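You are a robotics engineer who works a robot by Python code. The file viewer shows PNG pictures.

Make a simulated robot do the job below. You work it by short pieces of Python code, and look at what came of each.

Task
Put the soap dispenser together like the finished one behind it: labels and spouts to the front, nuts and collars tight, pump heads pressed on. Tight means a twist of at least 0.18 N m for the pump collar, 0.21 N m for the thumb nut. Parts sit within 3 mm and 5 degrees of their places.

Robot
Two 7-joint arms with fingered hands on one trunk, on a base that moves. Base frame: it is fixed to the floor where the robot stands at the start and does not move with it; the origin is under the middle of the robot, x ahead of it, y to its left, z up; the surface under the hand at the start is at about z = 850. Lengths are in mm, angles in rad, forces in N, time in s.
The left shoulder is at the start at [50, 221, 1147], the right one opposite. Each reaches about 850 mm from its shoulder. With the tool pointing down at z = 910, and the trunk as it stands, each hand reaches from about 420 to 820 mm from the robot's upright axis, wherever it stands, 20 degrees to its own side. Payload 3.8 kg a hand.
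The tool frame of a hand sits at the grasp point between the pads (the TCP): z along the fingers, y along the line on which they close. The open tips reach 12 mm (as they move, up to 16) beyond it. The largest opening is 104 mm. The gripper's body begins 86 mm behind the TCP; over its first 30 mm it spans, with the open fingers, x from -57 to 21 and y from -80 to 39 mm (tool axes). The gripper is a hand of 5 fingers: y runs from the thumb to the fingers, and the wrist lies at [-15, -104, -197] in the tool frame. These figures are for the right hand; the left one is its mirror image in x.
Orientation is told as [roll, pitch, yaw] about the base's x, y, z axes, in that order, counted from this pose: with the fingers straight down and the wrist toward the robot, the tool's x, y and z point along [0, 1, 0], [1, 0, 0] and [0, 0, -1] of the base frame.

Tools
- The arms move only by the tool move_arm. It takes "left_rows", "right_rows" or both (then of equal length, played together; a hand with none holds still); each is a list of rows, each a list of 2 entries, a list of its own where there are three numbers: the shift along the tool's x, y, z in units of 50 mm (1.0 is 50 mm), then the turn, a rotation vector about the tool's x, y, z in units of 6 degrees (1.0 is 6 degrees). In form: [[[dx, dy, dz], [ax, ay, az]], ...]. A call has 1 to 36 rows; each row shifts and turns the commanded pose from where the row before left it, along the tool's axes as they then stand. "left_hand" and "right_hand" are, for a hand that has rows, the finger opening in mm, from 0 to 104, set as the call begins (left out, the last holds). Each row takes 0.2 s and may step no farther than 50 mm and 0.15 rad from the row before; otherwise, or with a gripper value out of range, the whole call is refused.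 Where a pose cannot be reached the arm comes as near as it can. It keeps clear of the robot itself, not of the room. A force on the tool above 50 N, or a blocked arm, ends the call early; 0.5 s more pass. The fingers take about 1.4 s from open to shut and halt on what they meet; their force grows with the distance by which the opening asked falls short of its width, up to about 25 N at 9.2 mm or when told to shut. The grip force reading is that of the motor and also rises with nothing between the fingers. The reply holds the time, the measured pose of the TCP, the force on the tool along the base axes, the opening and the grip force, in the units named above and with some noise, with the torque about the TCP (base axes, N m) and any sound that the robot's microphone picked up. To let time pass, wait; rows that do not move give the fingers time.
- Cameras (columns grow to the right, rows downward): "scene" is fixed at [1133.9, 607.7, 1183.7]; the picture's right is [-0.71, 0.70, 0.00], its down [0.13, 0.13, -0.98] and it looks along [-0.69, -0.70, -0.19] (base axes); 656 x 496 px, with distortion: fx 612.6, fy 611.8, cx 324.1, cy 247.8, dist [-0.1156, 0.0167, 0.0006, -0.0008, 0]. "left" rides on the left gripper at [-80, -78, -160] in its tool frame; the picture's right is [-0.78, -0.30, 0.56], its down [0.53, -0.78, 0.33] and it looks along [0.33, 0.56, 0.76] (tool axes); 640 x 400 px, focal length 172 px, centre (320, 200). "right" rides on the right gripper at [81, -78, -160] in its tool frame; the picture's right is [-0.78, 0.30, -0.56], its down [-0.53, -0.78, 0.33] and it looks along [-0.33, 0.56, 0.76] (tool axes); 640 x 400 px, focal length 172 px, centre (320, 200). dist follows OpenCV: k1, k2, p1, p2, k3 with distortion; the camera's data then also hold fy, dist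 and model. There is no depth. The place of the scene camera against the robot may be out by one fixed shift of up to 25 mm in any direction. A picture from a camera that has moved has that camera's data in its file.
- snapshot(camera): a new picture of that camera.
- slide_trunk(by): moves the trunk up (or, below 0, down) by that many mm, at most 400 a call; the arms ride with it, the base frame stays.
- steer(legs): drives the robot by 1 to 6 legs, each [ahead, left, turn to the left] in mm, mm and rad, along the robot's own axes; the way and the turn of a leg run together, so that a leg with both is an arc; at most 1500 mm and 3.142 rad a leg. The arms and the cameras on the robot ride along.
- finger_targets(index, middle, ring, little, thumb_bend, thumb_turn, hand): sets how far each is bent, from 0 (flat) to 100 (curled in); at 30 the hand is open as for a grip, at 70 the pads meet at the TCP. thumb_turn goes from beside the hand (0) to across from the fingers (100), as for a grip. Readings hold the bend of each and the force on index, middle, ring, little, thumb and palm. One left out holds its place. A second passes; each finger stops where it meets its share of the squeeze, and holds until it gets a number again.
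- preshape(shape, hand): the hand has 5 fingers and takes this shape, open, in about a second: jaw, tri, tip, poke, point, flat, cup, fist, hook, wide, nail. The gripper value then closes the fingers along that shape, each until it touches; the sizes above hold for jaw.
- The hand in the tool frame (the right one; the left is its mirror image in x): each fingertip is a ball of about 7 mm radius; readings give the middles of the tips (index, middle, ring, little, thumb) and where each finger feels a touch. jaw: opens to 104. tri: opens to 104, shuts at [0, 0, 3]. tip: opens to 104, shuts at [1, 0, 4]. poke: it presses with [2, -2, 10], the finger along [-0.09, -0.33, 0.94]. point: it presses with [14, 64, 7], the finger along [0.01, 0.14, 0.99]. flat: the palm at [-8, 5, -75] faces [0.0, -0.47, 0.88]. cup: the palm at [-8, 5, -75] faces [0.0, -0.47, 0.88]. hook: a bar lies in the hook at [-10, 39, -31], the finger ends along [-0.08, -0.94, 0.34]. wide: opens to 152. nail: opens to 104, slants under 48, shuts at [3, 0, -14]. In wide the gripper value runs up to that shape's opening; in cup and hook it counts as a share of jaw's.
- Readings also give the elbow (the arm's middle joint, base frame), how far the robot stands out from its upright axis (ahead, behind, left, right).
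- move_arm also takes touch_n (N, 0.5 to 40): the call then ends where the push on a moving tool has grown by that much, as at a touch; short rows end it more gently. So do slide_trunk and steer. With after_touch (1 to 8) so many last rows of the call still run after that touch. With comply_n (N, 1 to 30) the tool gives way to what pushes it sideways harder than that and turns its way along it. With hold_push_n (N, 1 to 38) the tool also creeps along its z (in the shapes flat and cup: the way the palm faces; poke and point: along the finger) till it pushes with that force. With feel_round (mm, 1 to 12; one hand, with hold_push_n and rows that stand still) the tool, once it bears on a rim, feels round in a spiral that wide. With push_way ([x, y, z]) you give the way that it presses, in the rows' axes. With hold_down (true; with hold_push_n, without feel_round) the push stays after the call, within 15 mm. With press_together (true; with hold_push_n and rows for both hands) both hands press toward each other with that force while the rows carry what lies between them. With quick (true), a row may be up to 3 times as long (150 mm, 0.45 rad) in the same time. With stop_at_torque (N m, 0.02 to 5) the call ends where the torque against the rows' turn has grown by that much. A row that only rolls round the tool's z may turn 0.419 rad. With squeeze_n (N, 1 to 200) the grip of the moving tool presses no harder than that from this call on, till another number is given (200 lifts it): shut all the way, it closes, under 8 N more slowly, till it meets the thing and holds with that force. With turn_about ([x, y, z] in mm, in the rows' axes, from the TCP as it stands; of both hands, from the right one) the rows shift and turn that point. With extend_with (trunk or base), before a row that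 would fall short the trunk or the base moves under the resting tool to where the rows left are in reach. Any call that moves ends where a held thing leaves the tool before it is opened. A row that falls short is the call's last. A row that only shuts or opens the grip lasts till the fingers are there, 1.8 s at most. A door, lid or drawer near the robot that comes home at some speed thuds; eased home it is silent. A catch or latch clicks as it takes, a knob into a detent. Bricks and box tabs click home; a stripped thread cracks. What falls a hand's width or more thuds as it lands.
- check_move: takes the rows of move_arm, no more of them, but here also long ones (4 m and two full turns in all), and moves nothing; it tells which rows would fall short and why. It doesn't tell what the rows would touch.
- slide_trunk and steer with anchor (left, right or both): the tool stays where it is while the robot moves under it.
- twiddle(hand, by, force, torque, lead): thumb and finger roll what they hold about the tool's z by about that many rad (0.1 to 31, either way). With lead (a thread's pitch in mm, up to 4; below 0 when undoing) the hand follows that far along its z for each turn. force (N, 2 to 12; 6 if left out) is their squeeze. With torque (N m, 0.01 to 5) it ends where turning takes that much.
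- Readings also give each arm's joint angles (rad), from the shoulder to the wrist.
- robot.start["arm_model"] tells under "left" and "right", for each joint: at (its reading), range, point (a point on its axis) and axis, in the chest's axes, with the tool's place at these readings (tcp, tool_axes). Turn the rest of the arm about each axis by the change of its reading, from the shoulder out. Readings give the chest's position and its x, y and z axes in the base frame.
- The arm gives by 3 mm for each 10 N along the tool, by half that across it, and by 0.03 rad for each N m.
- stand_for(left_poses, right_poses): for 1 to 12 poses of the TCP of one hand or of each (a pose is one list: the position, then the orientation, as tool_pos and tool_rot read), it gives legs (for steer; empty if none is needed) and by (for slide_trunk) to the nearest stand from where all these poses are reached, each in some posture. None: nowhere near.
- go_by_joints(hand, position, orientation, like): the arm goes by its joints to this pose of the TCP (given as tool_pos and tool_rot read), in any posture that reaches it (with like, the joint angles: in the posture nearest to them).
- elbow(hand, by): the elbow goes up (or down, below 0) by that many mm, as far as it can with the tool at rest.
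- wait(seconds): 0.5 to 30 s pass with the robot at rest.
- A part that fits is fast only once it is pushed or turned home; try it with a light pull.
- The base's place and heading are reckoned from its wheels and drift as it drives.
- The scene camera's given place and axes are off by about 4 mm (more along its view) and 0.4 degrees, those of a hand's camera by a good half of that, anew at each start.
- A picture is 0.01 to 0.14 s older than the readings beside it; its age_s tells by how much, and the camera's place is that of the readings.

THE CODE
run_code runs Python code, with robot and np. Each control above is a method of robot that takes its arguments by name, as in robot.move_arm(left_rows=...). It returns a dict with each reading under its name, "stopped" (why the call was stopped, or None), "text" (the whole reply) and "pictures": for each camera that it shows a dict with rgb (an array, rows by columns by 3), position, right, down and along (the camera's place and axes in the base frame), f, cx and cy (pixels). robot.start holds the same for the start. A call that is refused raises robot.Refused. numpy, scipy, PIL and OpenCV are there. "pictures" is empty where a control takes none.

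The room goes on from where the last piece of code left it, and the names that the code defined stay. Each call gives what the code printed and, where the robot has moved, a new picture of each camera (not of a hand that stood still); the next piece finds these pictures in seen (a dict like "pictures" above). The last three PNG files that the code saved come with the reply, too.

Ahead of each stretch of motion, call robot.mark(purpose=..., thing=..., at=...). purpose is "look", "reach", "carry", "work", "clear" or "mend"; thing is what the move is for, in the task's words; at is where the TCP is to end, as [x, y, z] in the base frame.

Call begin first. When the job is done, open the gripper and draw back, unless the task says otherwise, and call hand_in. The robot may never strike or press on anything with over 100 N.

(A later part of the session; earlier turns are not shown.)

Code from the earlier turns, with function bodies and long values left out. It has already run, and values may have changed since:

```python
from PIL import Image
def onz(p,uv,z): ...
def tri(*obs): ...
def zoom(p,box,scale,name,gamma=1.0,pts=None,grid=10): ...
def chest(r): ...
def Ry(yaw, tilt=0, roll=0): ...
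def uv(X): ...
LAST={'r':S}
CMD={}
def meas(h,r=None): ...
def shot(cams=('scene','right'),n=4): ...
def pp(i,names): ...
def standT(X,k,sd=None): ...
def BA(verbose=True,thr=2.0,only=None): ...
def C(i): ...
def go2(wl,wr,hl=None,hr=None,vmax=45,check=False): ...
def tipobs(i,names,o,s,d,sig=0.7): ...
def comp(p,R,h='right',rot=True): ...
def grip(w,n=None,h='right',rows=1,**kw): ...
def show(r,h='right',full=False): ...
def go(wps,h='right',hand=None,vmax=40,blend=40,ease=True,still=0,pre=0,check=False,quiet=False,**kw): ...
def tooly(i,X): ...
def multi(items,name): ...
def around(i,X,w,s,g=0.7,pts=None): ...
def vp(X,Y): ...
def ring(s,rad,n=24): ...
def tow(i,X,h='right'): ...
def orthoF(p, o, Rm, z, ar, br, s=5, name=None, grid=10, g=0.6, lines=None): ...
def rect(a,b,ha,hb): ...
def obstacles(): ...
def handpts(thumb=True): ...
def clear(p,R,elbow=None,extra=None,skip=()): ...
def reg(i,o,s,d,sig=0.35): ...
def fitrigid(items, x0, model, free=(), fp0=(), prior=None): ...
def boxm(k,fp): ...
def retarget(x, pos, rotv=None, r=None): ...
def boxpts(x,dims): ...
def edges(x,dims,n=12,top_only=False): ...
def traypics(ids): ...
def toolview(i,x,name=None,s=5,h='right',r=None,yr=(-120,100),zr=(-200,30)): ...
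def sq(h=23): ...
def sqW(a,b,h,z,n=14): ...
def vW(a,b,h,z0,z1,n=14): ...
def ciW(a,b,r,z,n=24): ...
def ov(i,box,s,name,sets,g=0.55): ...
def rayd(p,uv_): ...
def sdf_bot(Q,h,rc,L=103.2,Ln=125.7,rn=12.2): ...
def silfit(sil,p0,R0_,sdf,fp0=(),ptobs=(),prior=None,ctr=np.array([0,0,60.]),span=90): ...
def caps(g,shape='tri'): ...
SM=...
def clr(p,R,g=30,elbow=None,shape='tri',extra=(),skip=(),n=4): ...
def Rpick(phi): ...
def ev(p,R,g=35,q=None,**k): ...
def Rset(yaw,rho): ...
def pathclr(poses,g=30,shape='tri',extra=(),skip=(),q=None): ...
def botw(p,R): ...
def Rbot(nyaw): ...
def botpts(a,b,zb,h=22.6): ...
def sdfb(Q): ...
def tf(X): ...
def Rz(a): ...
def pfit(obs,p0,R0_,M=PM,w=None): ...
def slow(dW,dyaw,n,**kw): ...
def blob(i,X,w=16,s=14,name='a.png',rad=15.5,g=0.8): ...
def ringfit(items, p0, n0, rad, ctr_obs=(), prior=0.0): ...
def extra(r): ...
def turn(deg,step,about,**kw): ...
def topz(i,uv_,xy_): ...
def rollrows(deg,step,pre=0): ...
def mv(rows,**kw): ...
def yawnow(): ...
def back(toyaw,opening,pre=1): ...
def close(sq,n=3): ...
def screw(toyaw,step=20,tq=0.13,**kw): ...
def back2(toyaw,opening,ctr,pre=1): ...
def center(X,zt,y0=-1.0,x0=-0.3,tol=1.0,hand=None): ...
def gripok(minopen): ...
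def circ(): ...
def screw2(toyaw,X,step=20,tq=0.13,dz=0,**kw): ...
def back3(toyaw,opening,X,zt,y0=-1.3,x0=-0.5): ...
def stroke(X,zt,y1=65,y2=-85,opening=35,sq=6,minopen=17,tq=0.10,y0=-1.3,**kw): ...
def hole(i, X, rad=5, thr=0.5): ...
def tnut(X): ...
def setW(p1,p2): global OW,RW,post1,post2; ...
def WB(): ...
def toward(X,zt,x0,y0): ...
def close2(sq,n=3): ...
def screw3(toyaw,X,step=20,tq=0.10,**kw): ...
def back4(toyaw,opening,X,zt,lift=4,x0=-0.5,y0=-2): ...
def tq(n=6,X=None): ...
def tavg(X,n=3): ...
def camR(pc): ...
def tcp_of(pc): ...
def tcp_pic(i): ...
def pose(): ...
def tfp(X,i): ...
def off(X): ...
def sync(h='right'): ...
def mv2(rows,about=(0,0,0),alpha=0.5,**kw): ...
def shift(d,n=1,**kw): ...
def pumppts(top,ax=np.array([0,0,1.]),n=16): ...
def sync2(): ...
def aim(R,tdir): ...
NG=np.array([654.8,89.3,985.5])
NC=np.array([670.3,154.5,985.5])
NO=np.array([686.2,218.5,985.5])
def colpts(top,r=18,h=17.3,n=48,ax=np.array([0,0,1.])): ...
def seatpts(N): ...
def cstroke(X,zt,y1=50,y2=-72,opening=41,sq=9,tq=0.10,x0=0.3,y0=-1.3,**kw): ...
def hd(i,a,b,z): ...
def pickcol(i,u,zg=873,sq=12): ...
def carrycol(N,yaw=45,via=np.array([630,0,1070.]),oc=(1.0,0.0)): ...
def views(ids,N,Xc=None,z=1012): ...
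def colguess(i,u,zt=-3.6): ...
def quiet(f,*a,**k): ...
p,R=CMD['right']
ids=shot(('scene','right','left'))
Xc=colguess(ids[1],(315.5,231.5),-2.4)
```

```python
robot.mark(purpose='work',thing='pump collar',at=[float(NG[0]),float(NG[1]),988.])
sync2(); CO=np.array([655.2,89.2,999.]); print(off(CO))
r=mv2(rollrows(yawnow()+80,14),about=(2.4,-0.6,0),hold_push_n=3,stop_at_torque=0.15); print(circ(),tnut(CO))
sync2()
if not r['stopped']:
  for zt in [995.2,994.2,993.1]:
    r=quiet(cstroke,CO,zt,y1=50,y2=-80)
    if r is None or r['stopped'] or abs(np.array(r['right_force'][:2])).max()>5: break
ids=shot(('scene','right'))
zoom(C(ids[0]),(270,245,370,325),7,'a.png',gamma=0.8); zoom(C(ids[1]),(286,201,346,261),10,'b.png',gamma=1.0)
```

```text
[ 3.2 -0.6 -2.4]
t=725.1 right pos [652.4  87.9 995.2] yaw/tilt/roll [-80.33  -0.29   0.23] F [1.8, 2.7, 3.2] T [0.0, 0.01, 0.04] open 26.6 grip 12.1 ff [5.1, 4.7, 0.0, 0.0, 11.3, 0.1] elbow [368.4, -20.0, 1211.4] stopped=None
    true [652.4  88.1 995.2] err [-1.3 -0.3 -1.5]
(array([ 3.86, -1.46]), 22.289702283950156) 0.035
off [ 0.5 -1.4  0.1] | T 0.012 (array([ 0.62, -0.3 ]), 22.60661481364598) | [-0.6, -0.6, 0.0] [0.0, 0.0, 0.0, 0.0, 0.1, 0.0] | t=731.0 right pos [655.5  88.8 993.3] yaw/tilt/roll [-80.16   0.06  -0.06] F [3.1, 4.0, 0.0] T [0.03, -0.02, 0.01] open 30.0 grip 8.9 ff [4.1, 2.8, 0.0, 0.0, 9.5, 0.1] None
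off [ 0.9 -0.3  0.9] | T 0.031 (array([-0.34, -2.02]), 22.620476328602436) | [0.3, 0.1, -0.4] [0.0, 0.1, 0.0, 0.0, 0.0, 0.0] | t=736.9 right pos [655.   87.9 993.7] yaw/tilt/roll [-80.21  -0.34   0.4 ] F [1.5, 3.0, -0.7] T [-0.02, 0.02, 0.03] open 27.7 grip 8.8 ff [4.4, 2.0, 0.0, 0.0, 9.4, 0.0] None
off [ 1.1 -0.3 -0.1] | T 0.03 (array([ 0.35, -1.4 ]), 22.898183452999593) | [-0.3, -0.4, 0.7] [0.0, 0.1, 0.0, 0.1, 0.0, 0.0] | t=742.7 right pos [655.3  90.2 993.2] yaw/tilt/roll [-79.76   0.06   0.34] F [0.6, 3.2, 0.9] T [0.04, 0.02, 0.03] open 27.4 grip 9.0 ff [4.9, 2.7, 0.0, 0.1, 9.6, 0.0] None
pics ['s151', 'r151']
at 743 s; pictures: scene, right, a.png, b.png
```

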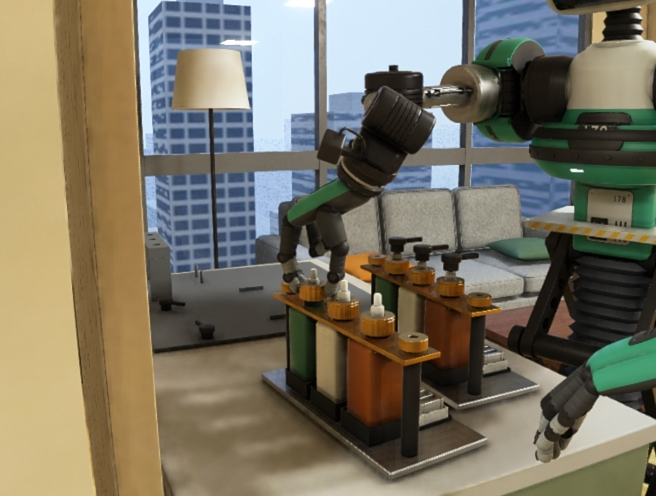

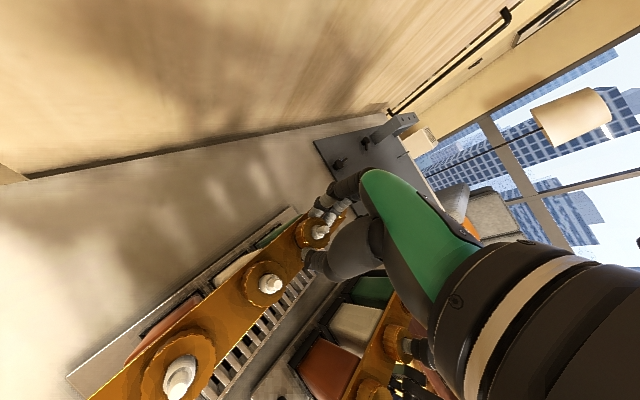

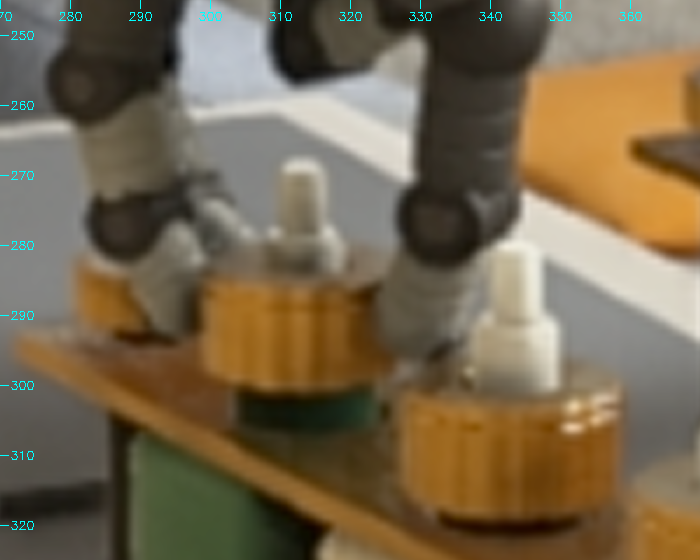

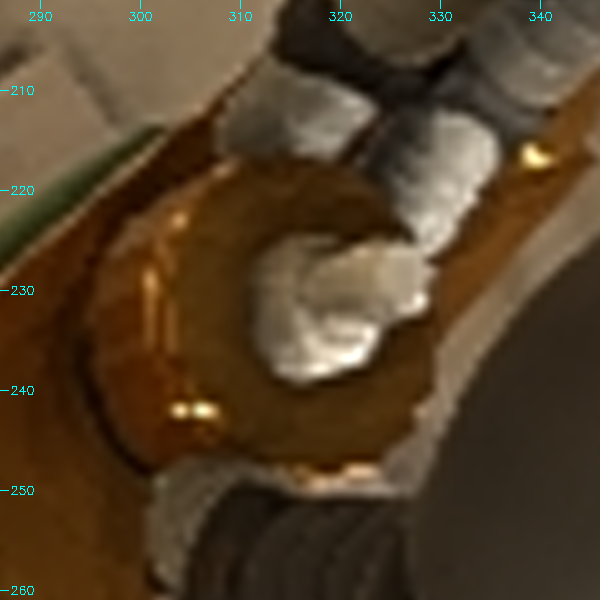

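```python
print(topz('s151',(313.2,282.8),CO[:2])); CO[:2]=[655.3,89.4]
for zt,y1,y2 in [(992,50,-78),(991,48,-76),(990,46,-74),(989,45,-72)]:
    r=quiet(cstroke,CO,zt,y1=y1,y2=y2,tq=0.12)
    if r is None or r['stopped'] or abs(np.array(r['right_force'][:2])).max()>5: break
ids=shot(('scene',))
zoom(C(ids[0]),(270,245,370,325),7,'a.png',gamma=0.8)
```

```text
[655.33  89.08 995.6 ]
off [ 0.3 -2.   0.6] | T 0.056 (array([ 1.79, -2.51]), 22.46856292468143) | [-0.2, -0.3, -0.7] [0.1, 0.1, 0.0, 0.1, 0.1, 0.0] | t=749.3 right pos [654.5  88.  992.6] yaw/tilt/roll [-78.55   0.     0.  ] F [-0.8, 3.6, -0.8] T [0.03, -0.01, 0.06] open 25.9 grip 9.4 ff [4.6, 1.4, 0.0, 0.0, 9.0, 0.1] None
off [ 0.6 -1.3 -1.1] | T 0.04 (array([ 1.34, -2.06]), 22.928100039709882) | [-0.3, 0.0, -0.3] [0.0, 0.0, 0.1, 0.1, 0.0, 0.0] | t=755.8 right pos [655.4  87.9 989.9] yaw/tilt/roll [-76.2   -0.06  -0.11] F [-0.4, 2.5, -0.5] T [-0.01, -0.03, 0.04] open 26.1 grip 8.7 ff [5.8, 2.1, 0.0, 0.1, 8.9, 0.0] None
off [ 0.8 -0.1  0.2] | T 0.041 (array([ 1.11, -0.32]), 22.919121458631025) | [0.1, 0.2, -0.3] [0.0, 0.0, 0.1, 0.1, 0.0, 0.0] | t=762.4 right pos [655.2  90.8 990.7] yaw/tilt/roll [-74.14  -0.34   0.57] F [-1.0, 2.6, -0.3] T [0.02, -0.01, 0.04] open 29.8 grip 8.5 ff [2.9, 1.9, 0.1, 0.0, 8.3, 0.1] None
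off [ 1.3 -1.3 -0.4] | T 0.028 (array([ 2.34, -0.79]), 22.199943892253717) | [0.4, -0.5, 0.9] [0.0, 0.0, 0.2, 0.0, 0.0, 0.0] | t=768.1 right pos [654.5  90.2 987.5] yaw/tilt/roll [-71.45  -0.34   0.57] F [-1.6, 3.6, -0.6] T [0.02, 0.03, 0.03] open 28.0 grip 9.1 ff [3.7, 2.6, 0.1, 0.1, 9.1, 0.1] None
pics ['s152']
at 768 s; pictures: scene, right, a.png
```

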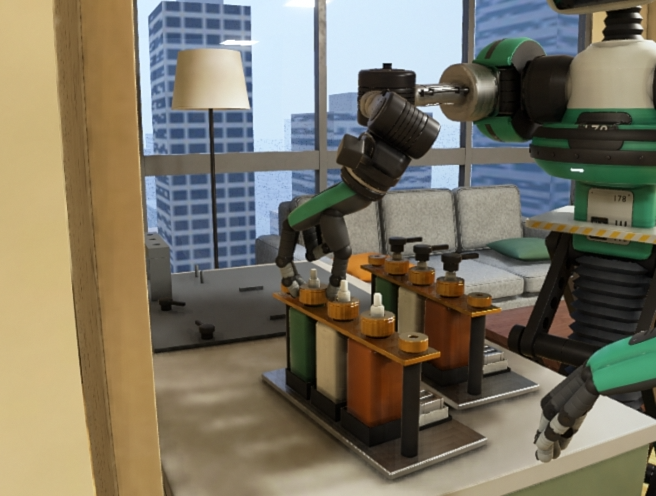

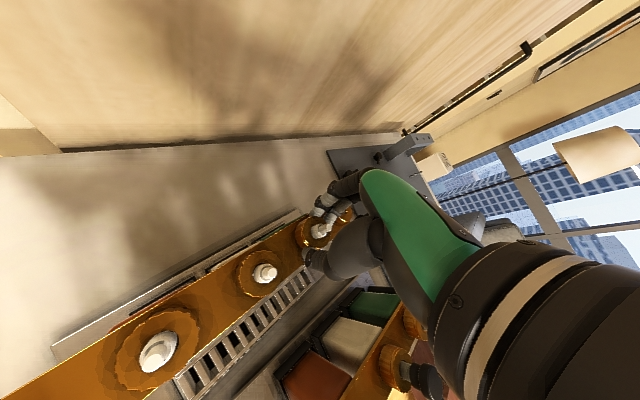

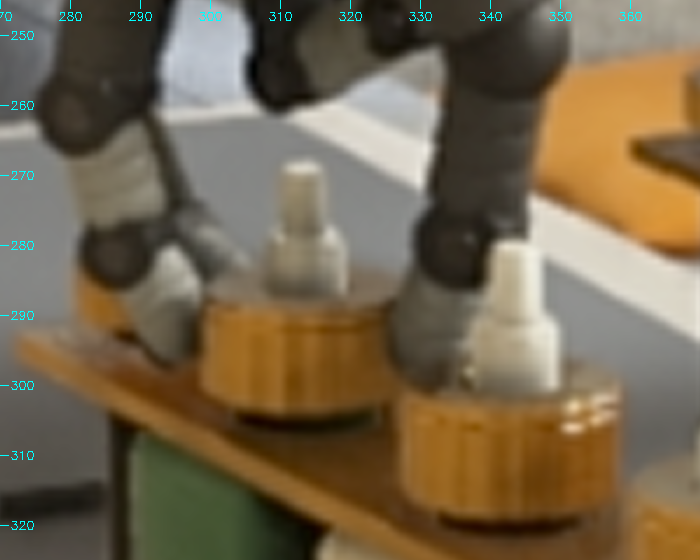

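```python
print(topz('s152',(313.4,286.2),CO[:2])); CO[:2]=[655.2,89.5]
for zt,y1 in [(988.3,45),(987.8,42)]:
    r=quiet(cstroke,CO,zt,y1=y1,y2=-70,tq=0.15,sq=15,step=11)
    if r is None or r['stopped'] or tnut(CO)>0.12: break
```

```text
[655.32  89.38 991.39]
off [ 1.2 -0.2  1.4] | T 0.15 (array([1.6 , 0.34]), 22.15284337828227) | [-0.9, -0.5, -0.5] [0.1, 0.0, 0.1, 0.0, 0.1, 0.0] | t=775.6 right pos [654.8  89.6 988.8] yaw/tilt/roll [-70.24   0.     0.  ] F [0.2, 1.1, -0.1] T [-0.05, -0.04, 0.15] open 26.6 grip 14.9 ff [6.8, 5.8, 0.0, 0.0, 14.6, 0.0] None
at 776 s; pictures: scene
```

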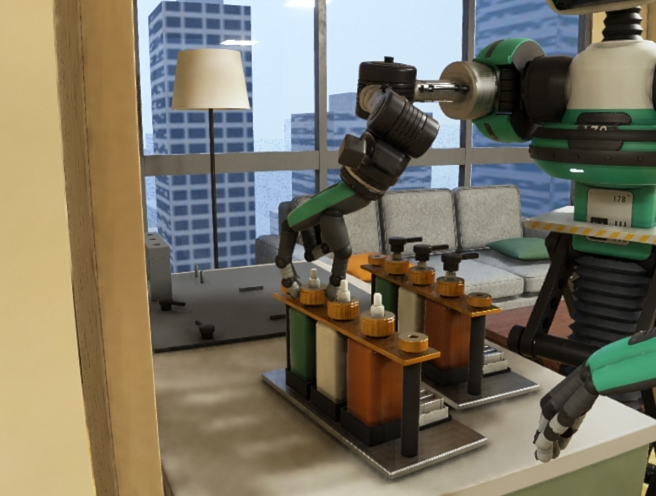

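```python
print(clr(meas('right')[0],Ry(-82),21.5,skip=('green','greenN','greenP','greenB')))
r=screw3(yawnow()-14,CO,step=3,tq=0.14,squeeze_n=20); print('T',tnut(CO),circ())
ids=shot(('scene','right'))
zoom(C(ids[0]),(270,245,370,325),7,'a.png',gamma=0.8); zoom(C(ids[1]),(290,190,360,260),10,'b.png',gamma=0.9)
```

```text
[('post1', 3), ('creamN', 16), ('cream', 19), ('creamP', 21)]
   about [ 0.4 -0.   0. ] circ (array([1.6 , 0.34]), 22.15284337828227)
t=777.8 right pos [654.8  90.1 987.9] yaw/tilt/roll [-81.99  -0.23   0.17] F [-1.7, 0.6, -0.3] T [-0.02, -0.02, 0.26] open 24.4 grip 19.6 ff [10.5, 7.3, 0.0, 0.0, 19.6, 0.0] elbow [370.0, -14.5, 1231.5] stopped=stopped in row 6 (right hand): the torque grew by the amount asked; the commanded pose is now the measured one
    true [654.8  90.4 988.4] err [ 0.1  1.  -0.6]
    ['stopped in row 6 (right hand): the torque grew by the amount asked; the commanded pose is now the measured one']
T 0.261 (array([1.03, 0.32]), 21.16500490799349)
pics ['s153', 'r153']
at 778 s; pictures: scene, right, a.png, b.png
```

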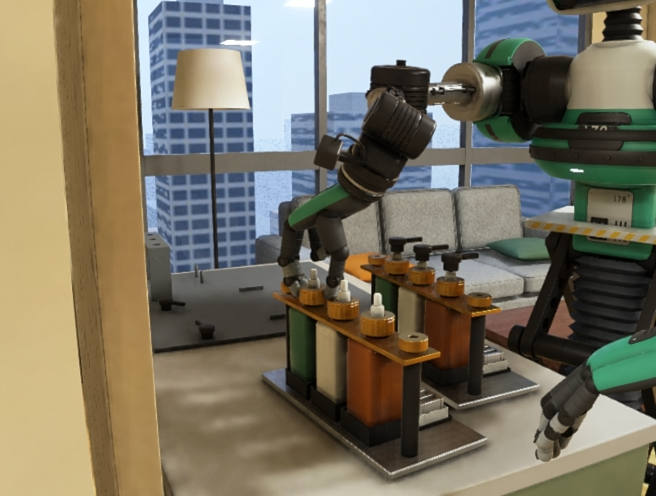

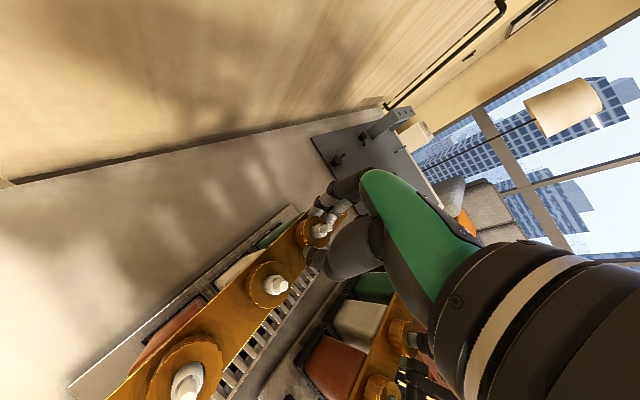

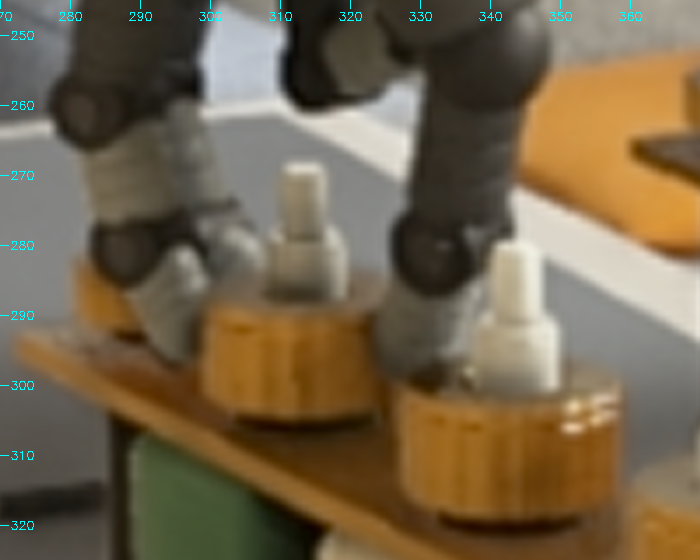

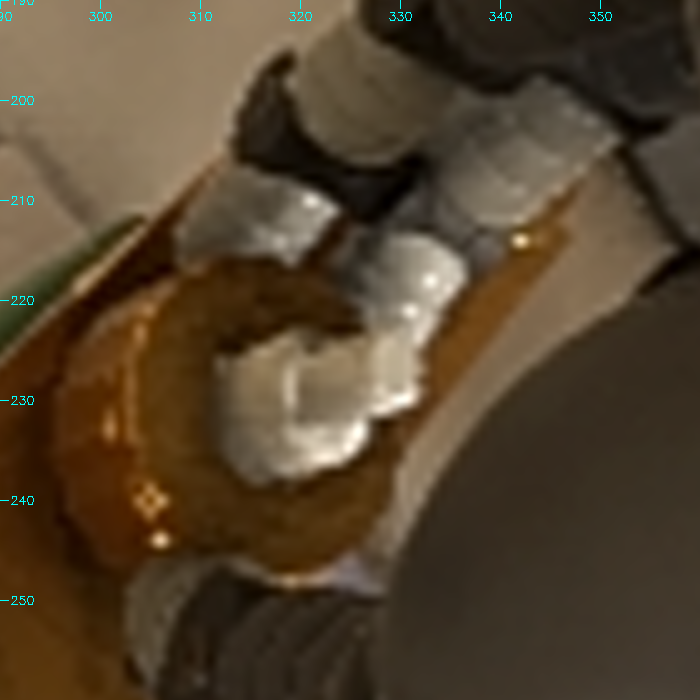

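```python
print(LAST['r'].get('right_touch'),LAST['r']['right_fingertips'])
zoom(C('r130'),(15,275,175,350),7,'a.png',gamma=0.5); zoom(C('r124'),(180,110,350,190),7,'b.png',gamma=0.5); zoom(C('s153'),(150,290,230,345),12,'c.png',gamma=0.55)
```

```text
[[8.3, 16.1, 4.2], [-7.6, 14.8, 4.1], None, None, [-1.1, -16.9, 2.9]] [[9.3, 19.8, 3.5], [-9.8, 18.5, 3.5], [-24.6, -4.9, -64.8], [-36.4, -5.7, -70.2], [-2.2, -20.6, 2.5]]
at 778 s; pictures: a.png, b.png, c.png
```

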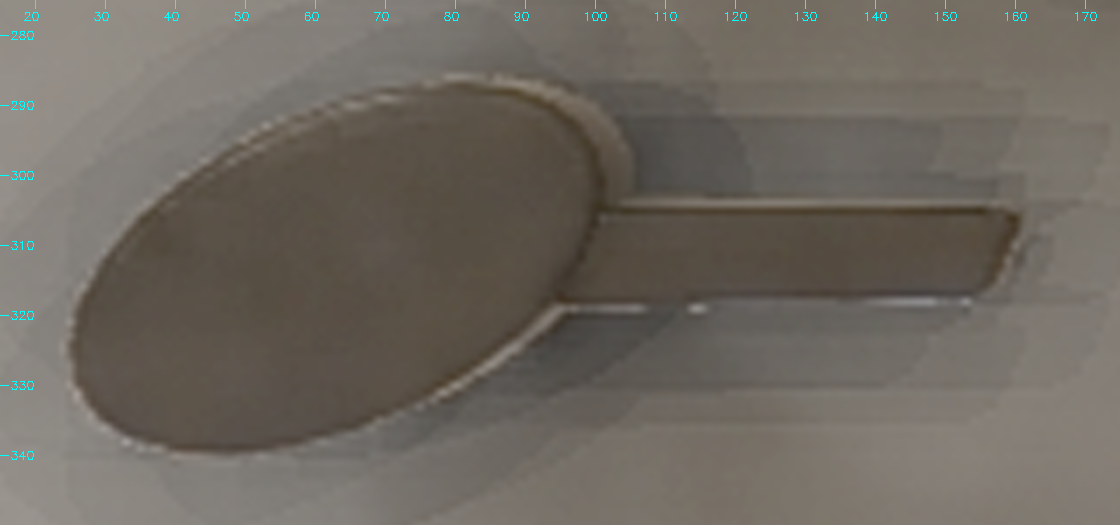

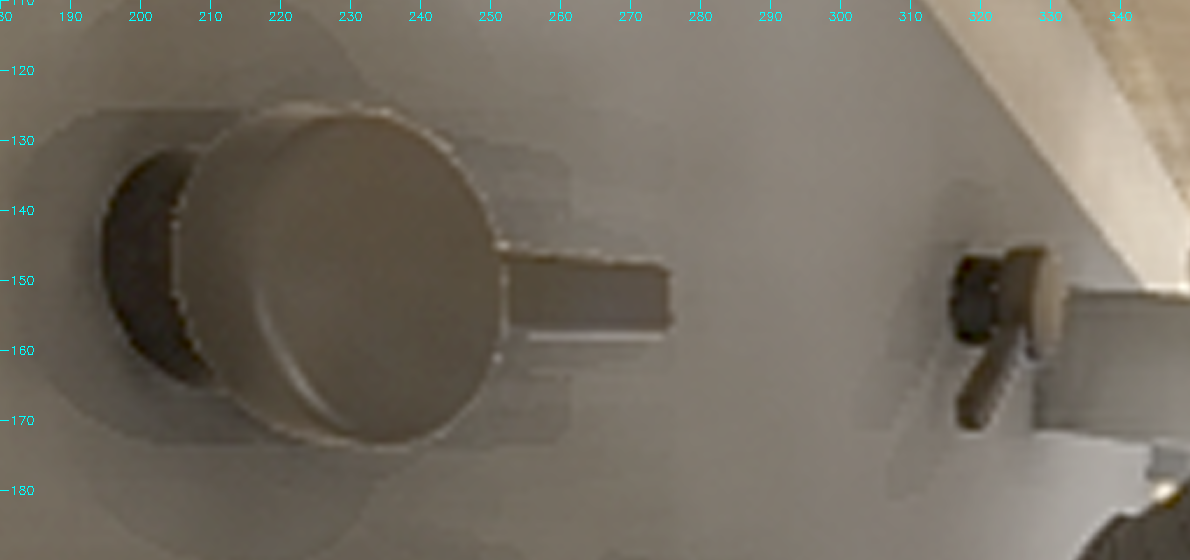

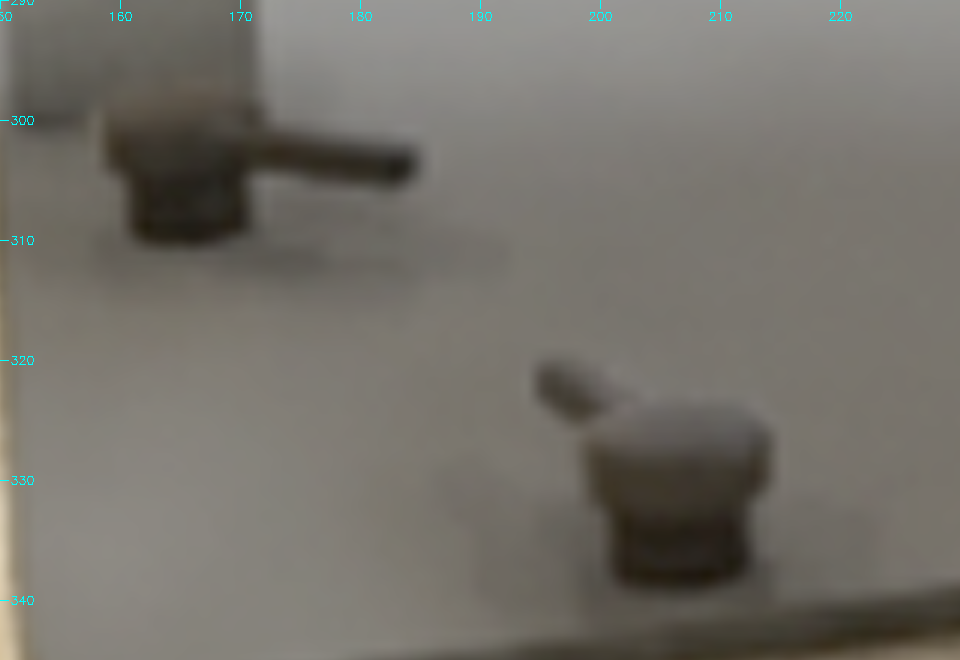

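```python
def head_from(i,uc,ut,zc=877.2,zt=875.5):
    c=onz(C(i),uc,zc); t=onz(C(i),ut,zt); d=t-c; return c,np.degrees(np.arctan2(d[1],d[0])),np.hypot(*d[:2])
print('C',head_from('r130',(66.5,312.6),(158,311)))
print('A',head_from('r124',(234.6,149.8),(275.5,152.3)))
print('A s',head_from('s153',(206.6,326.2),(196.3,320.8)))
print('B',head_from('r124',(329.5,152.3),(319,170.5),zt=873)); print('B s',head_from('s153',(165.3,298.7),(183.8,303.7),zt=873))
print(tri((C('r124'),(329.5,152.3)),(C('s153'),(165.3,298.7))),tri((C('r124'),(234.6,149.8)),(C('s153'),(206.6,326.2))))
SM.pop('headA_s',None); ch=chest(LAST['r']); q0=np.array(LAST['r']['right_joint angles'])
for nm,yws in [('headA',[10,25,40]),('headB',[-15,0,15,30]),('headC',[-150,-135,-120,-105,60,75,90,105])]:
    q=None
    for yw in yws:
        q,e=ev(np.r_[SM[nm][:2],875.7],Ry(yw),26,skip=(nm,'mat'),n=3); print(nm,yw,e)
for k,N in [('green',NG),('cream',NC),('orange',NO)]:
    for yw in [90,75,60,40,-55,-65,-80,-95]:
        q,e=ev(np.r_[N[:2],1021],Ry(yw),24,n=3); print(k,yw,e[0],e[3],end=' ; ')
    print()
```

```text
C (array([ 419.26, -167.58,  877.2 ]), -25.586878486437467, 40.74684958487277)
A (array([ 644.24, -169.13,  877.2 ]), -101.07610763889548, 42.487494286957954)
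A s (array([ 645.43, -166.67,  877.2 ]), -99.04567672827842, 39.96253209059067)
B (array([ 613.17, -353.79,  877.2 ]), 118.71409544728057, 41.13927175069248)
B s (array([ 611.05, -353.5 ,  877.2 ]), 110.26681312664478, 42.137669653338676)
(array([ 614.3, -347.7,  879. ]), [0.0, 0.0]) (array([ 643.9, -169.7,  876.3]), [0.4, 0.4])
headA 10 (0.1, 0.01, 'mg', 1.2, 3, 'elb', array([ 223., -223., 1142.]), [('wall', 65), ('mnut', 119), ('mplate', 121)])
headA 25 (0.0, 0.0, 'mg', 1.06, 3, 'elb', array([ 235., -217., 1144.]), [('wall', 60), ('mnut', 130), ('mplate', 132)])
headA 40 (0.0, 0.0, 'mg', 0.86, 3, 'elb', array([ 254., -196., 1133.]), [('wall', 58), ('headB', 137), ('post1', 141)])
headB -15 (0.1, 0.01, 'mg', 0.91, 3, 'elb', array([ 204., -239., 1154.]), [('rack', 5), ('wall', 28), ('headA', 159)])
headB 0 (0.0, 0.01, 'mg', 0.74, 3, 'elb', array([ 220., -233., 1160.]), [('rack', 12), ('wall', 28), ('headA', 151)])
headB 15 (0.3, 0.04, 'mg', 0.4, 3, 'elb', array([ 259., -197., 1144.]), [('rack', 14), ('wall', 28), ('headA', 140)])
headB 30 (14.1, 1.89, 'mg', 0.18, 3, 'elb', array([ 282., -188., 1170.]), [('rack', 11), ('wall', 24), ('headA', 129)])
headC -150 (16.4, 3.31, 'mg', 0.0, 5, 'elb', array([ 207., -233., 1142.]), [('mnut', 85), ('mplate', 87), ('mhead', 120)])
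headC -135 (0.2, 0.05, 'mg', 0.0, 6, 'elb', array([ 221., -243., 1195.]), [('mnut', 73), ('mplate', 77), ('mhead', 98)])
headC -120 (0.1, 0.03, 'mg', 0.17, 6, 'elb', array([ 213., -249., 1200.]), [('mnut', 62), ('mplate', 71), ('mhead', 85)])
headC -105 (0.1, 0.03, 'mg', 0.22, 5, 'elb', array([ 193., -256., 1193.]), [('mnut', 58), ('mplate', 69), ('mhead', 82)])
headC 60 (0.1, 0.02, 'mg', 0.61, 4, 'elb', array([ 100., -285., 1245.]), [('mplate', 99), ('mnut', 102), ('mcollar', 156)])
headC 75 (0.2, 0.03, 'mg', 0.8, 4, 'elb', array([ 100., -279., 1193.]), [('mplate', 99), ('mnut', 102), ('mcollar', 157)])
headC 90 (0.1, 0.02, 'mg', 0.73, 5, 'elb', array([ 122., -273., 1177.]), [('mplate', 98), ('mnut', 101), ('mcollar', 156)])
headC 105 (126.8, 35.02, 'mg', 0.0, 3, 'elb', array([ 256., -176., 1106.]), [('mplate', 99), ('mnut', 102), ('mcollar', 158)])
green 90 0.0 0.55 ; green 75 0.0 0.71 ; green 60 0.0 0.83 ; green 40 0.0 0.93 ; green -55 0.0 0.4 ; green -65 0.0 0.34 ; green -80 0.1 0.26 ; green -95 0.1 0.16 ; 
cream 90 0.1 0.57 ; cream 75 0.0 0.74 ; cream 60 0.0 0.86 ; cream 40 0.0 0.93 ; cream -55 0.0 0.38 ; cream -65 0.1 0.31 ; cream -80 0.2 0.21 ; cream -95 10.0 0.11 ; 
orange 90 6.1 0.21 ; orange 75 0.1 0.54 ; orange 60 0.0 0.66 ; orange 40 0.0 0.73 ; orange -55 0.2 0.24 ; orange -65 3.0 0.06 ; orange -80 20.1 0.02 ; orange -95 37.0 0.02 ;
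at 778 s; pictures: none, as the robot has not moved
```

```python
sync2(); p,R=CMD['right']; R=Rz(-0.6)@R; CMD['right']=(p,R)
HB=np.array([613.2,-352.5,877.2]); Rh=Ry(5); ph=np.r_[HB[:2],875.7]+Rh@[0,1.0,0]
wps=[(p+[0,0,60],R),(np.array([615,-200,1040.]),Ry(-25)),(ph+[-3,10,75],Rh),(ph+[0,0,24],Rh)]
poses=go(wps,vmax=42,blend=[22,70,30],pre=3,check=True); pathclr(poses,26,skip=('greenN',))
robot.mark(purpose='reach',thing='pump head',at=[float(v) for v in ph])
go(wps,hand=37,vmax=42,blend=[22,70,30],pre=3)
ids=shot(); print(blob(ids[1],HB,42,10,'b.png',12,g=0.5),blob(ids[0],HB,24,14,'a.png',12,g=0.5),tfp(HB,ids[1]))
```

```text
20 every row is in reach
margin 0.23 [('greenB', 12), ('post1', 13), ('greenP', 14), ('headB', 15), ('creamN', 16), ('rack', 16), ('creamP', 23)]
t=783.1 right pos [ 618.2 -350.9  899.2] yaw/tilt/roll [ 5.27 -0.23  0.23] F [-0.3, 0.3, 0.2] T [-0.01, 0.01, -0.02] open 36.6 grip 0.1 ff [0.0, 0.0, 0.0, 0.0, 0.0, 0.1] elbow [235.0, -236.3, 1199.6] stopped=None
    cmd-meas [-4.  -1.5  0.5] [-0.25  0.21 -0.27] rows 20
pics ['s154', 'r154']
(262, 198) (140, 275) [-0.2 -5.3 22.7]
at 783 s; pictures: scene, right, b.png, a.png
```

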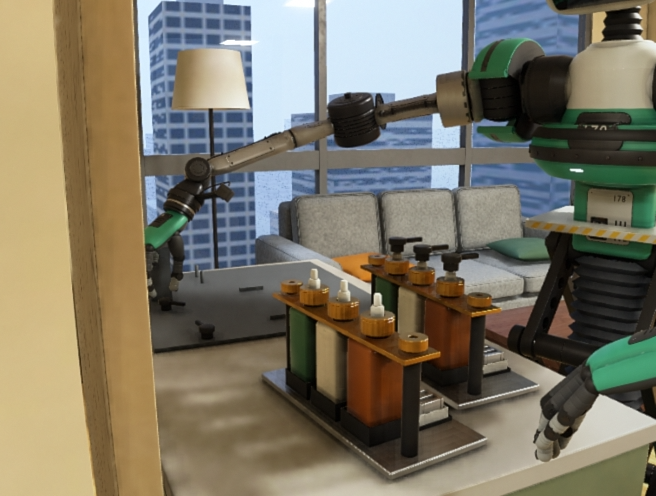

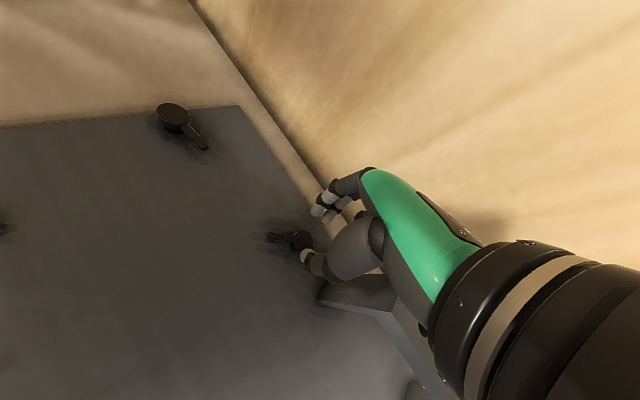

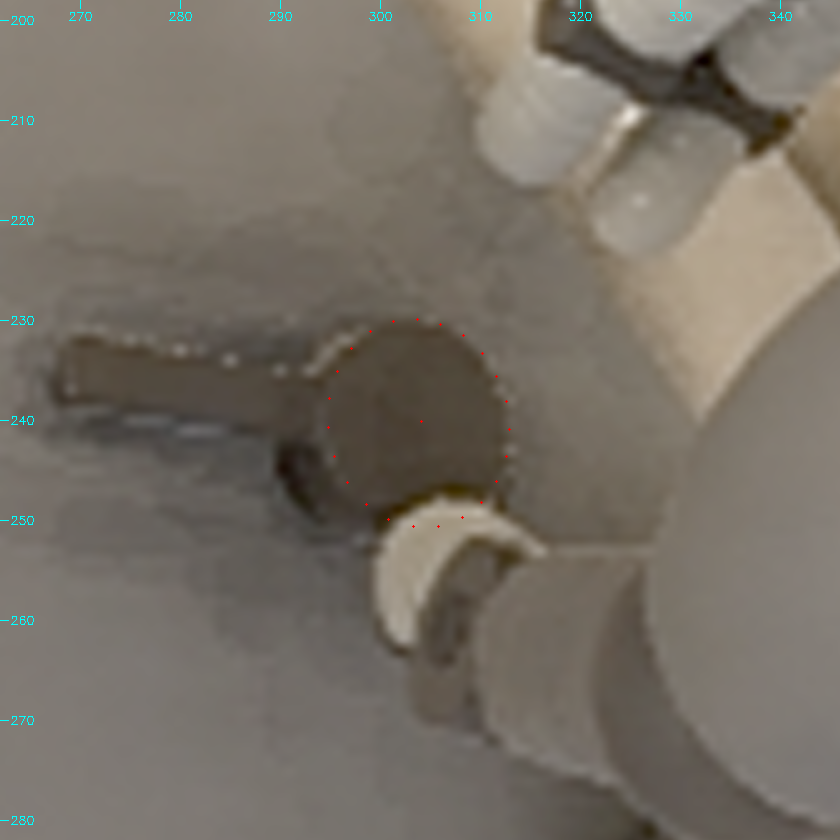

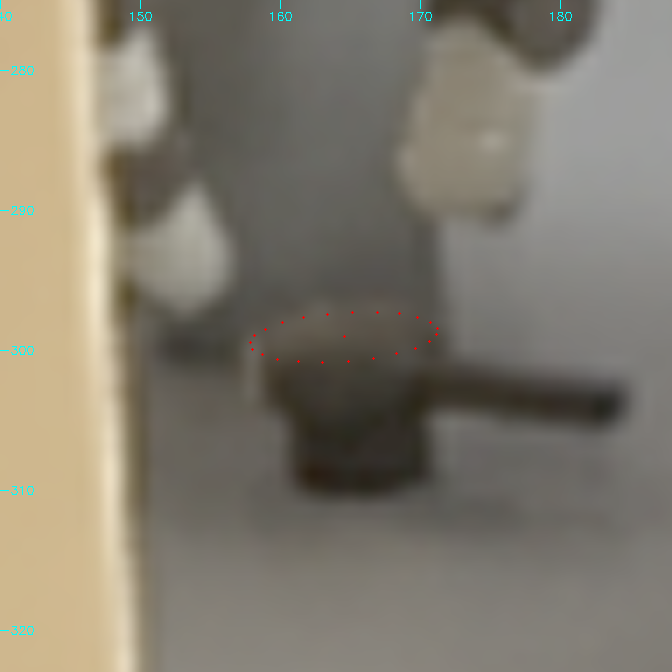

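```python
def pickhead(i,uc,zg=875.6):
    X=onz(C(i),uc,877.2); o=tfp(X,i); print(X,o)
    CMD['right']=(CMD['right'][0],tcp_pic(i)[1]); p,R=CMD['right']; z=(tcp_pic(i)[0][2]+meas('right')[0][2])/2
    d=R@np.array([o[0]-0.0,o[1]+0.6,0]); d[2]=zg-z
    r=go([(p+[d[0],d[1],-5],R),(p+d,R)],vmax=12,blend=3,touch_n=4); print(pose()[0])
    return X
print(head_from('r154',(303.6,240.0),(269.5,234.3)))
HB=pickhead('r154',(303.6,240.0))
ids=shot(); print(blob(ids[1],HB,36,10,'b.png',12,g=0.5),blob(ids[0],HB,24,14,'a.png',12,g=0.5),tfp(HB,ids[1]))
```

```text
(array([ 612.91, -351.88,  877.2 ]), 112.96244980863497, 40.32953674904855)
[ 612.91 -351.88  877.2 ] [ 0.4 -5.5 22.7]
t=784.6 right pos [ 612.6 -350.6  874.6] yaw/tilt/roll [ 5.16 -0.11  0.11] F [0.3, 0.5, 0.2] T [-0.02, -0.01, -0.02] open 36.6 grip 0.1 ff [0.0, 0.1, 0.0, 0.0, 0.1, 0.0] elbow [236.4, -231.4, 1188.1] stopped=None
    cmd-meas [-3.3 -1.9  1.2] [0.2  0.04 0.14] rows 5
[ 611.41 -350.51  875.58]
pics ['s155', 'r155']
(282, 195) (140, 275) [-1.5  1.4 -1.6]
at 785 s; pictures: scene, right, b.png, a.png
```

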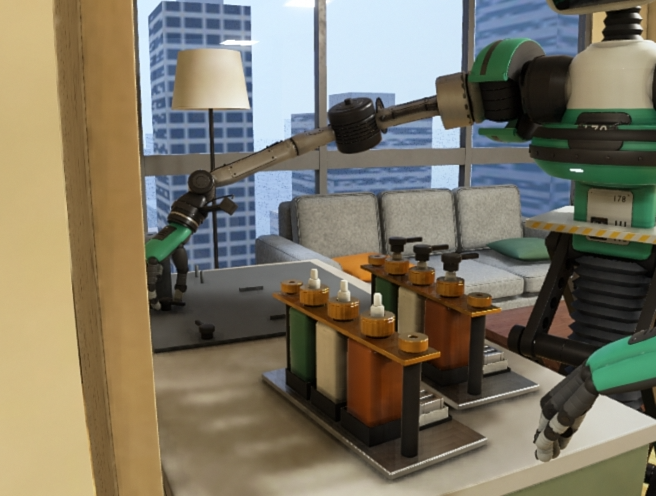

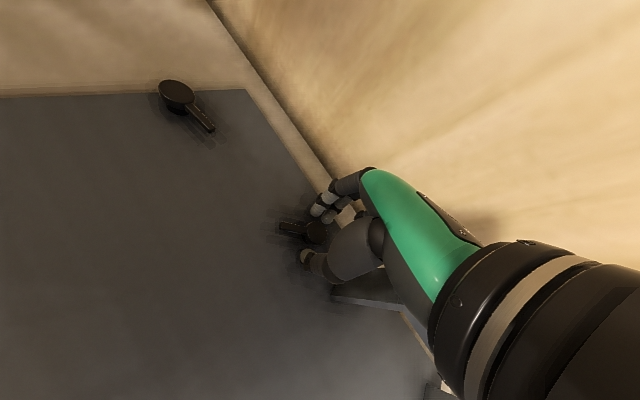

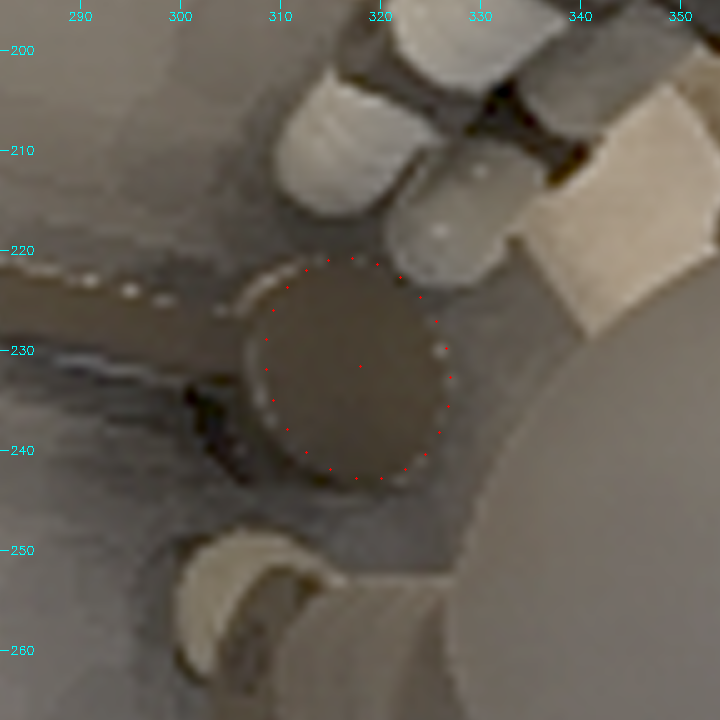

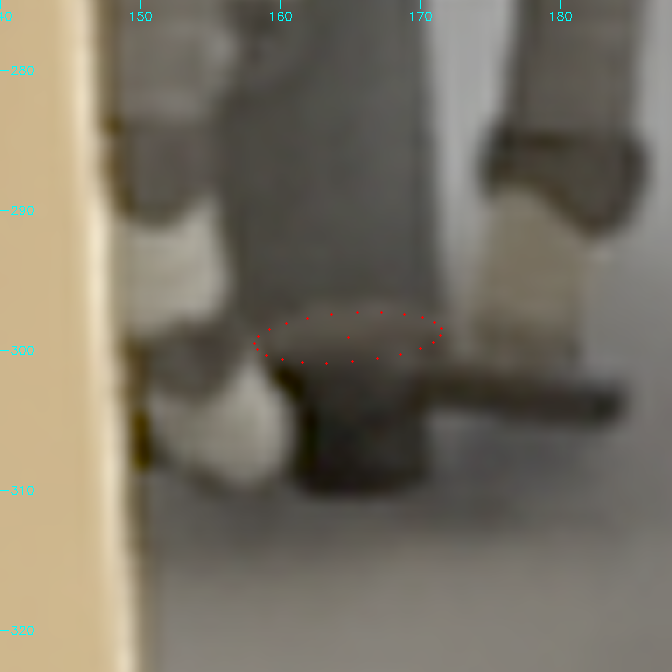

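```python
r=grip(15,10,rows=5); print(circ())
ids=shot(); zoom(C(ids[1]),(270,200,350,260),11,'b.png',gamma=0.5); zoom(C(ids[0]),(145,275,193,323),14,'a.png',gamma=0.5)
```

```text
t=786.8 right pos [ 612.4 -350.8  874.7] yaw/tilt/roll [ 5.27 -0.11  0.11] F [-0.6, -0.3, 0.0] T [0.02, 0.01, 0.0] open 19.0 grip 10.4 ff [4.3, 4.8, 0.1, 0.0, 8.8, 0.0] elbow [236.4, -231.4, 1188.1] stopped=None
    {'right_mean force': [0.12, -0.25, 0.1], 'right_touch': [[8.2, 11.6, 2.8], [-6.5, 10.9, 4.3], None, None, [0.3, -13.6, 3.5]]}
    tips [[9.0, 15.5, 4.8], [-7.2, 14.4, 4.1], [-25.4, -5.7, -64.9], [-35.1, -5.7, -69.5], [0.0, -19.2, 3.2]] q [1.227, 1.056, -1.58, 0.695, 2.196, -0.667, -0.775] chest [40.0, 228.3, 1254.6]
(array([ 2. , -1.2]), 18.109688328757287)
pics ['s156', 'r156']
at 787 s; pictures: scene, right, b.png, a.png
```

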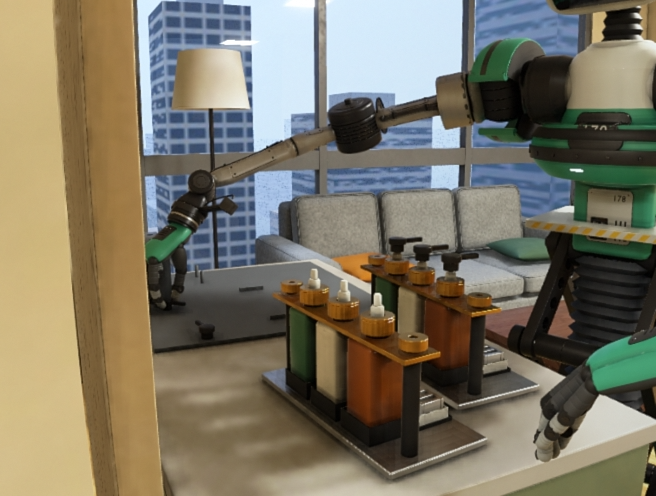

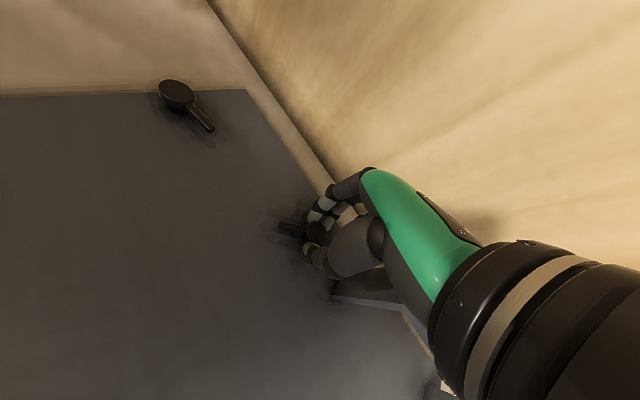

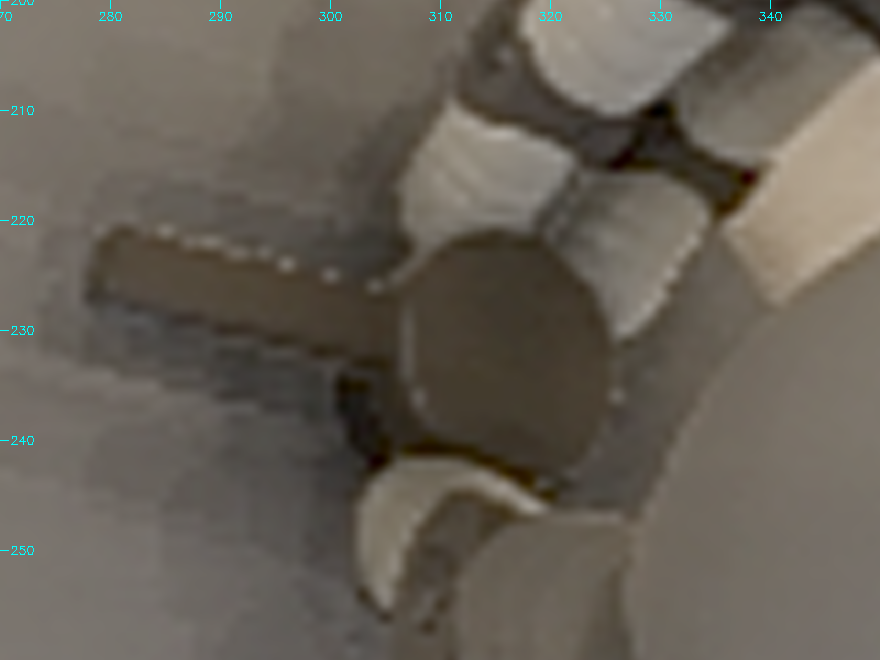

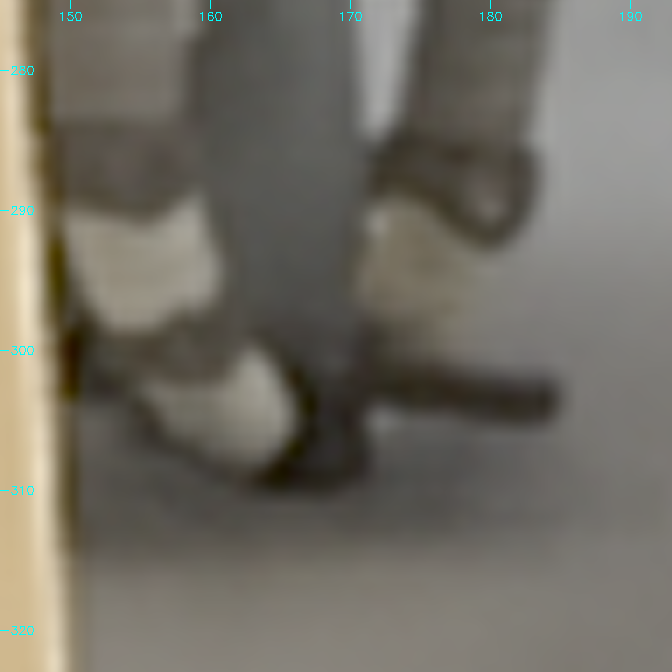

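```python
ids=shot(('scene','right','left'))
zoom(C(ids[1]),(260,190,350,265),10,'a.png',gamma=0.9)
zoom(C(ids[0]),(270,180,520,400),4,'b.png',gamma=0.8)
Image.fromarray(C(ids[1])['rgb'].astype(np.uint8)).resize((1280,800)).save('c.png')
print(pose(), meas('right'))
```

```text
pics ['s157', 'r157', 'l157']
(array([ 611.21, -350.69,  875.62]), array([[-0.09,  1.  ,  0.  ],
       [ 1.  ,  0.09,  0.  ],
       [ 0.  ,  0.  , -1.  ]])) (array([ 612.4, -350.8,  874.7]), array([[-0.09,  1.  ,  0.  ],
       [ 1.  ,  0.09,  0.  ],
       [ 0.  ,  0.  , -1.  ]]))
at 787 s; pictures: a.png, b.png, c.png
```

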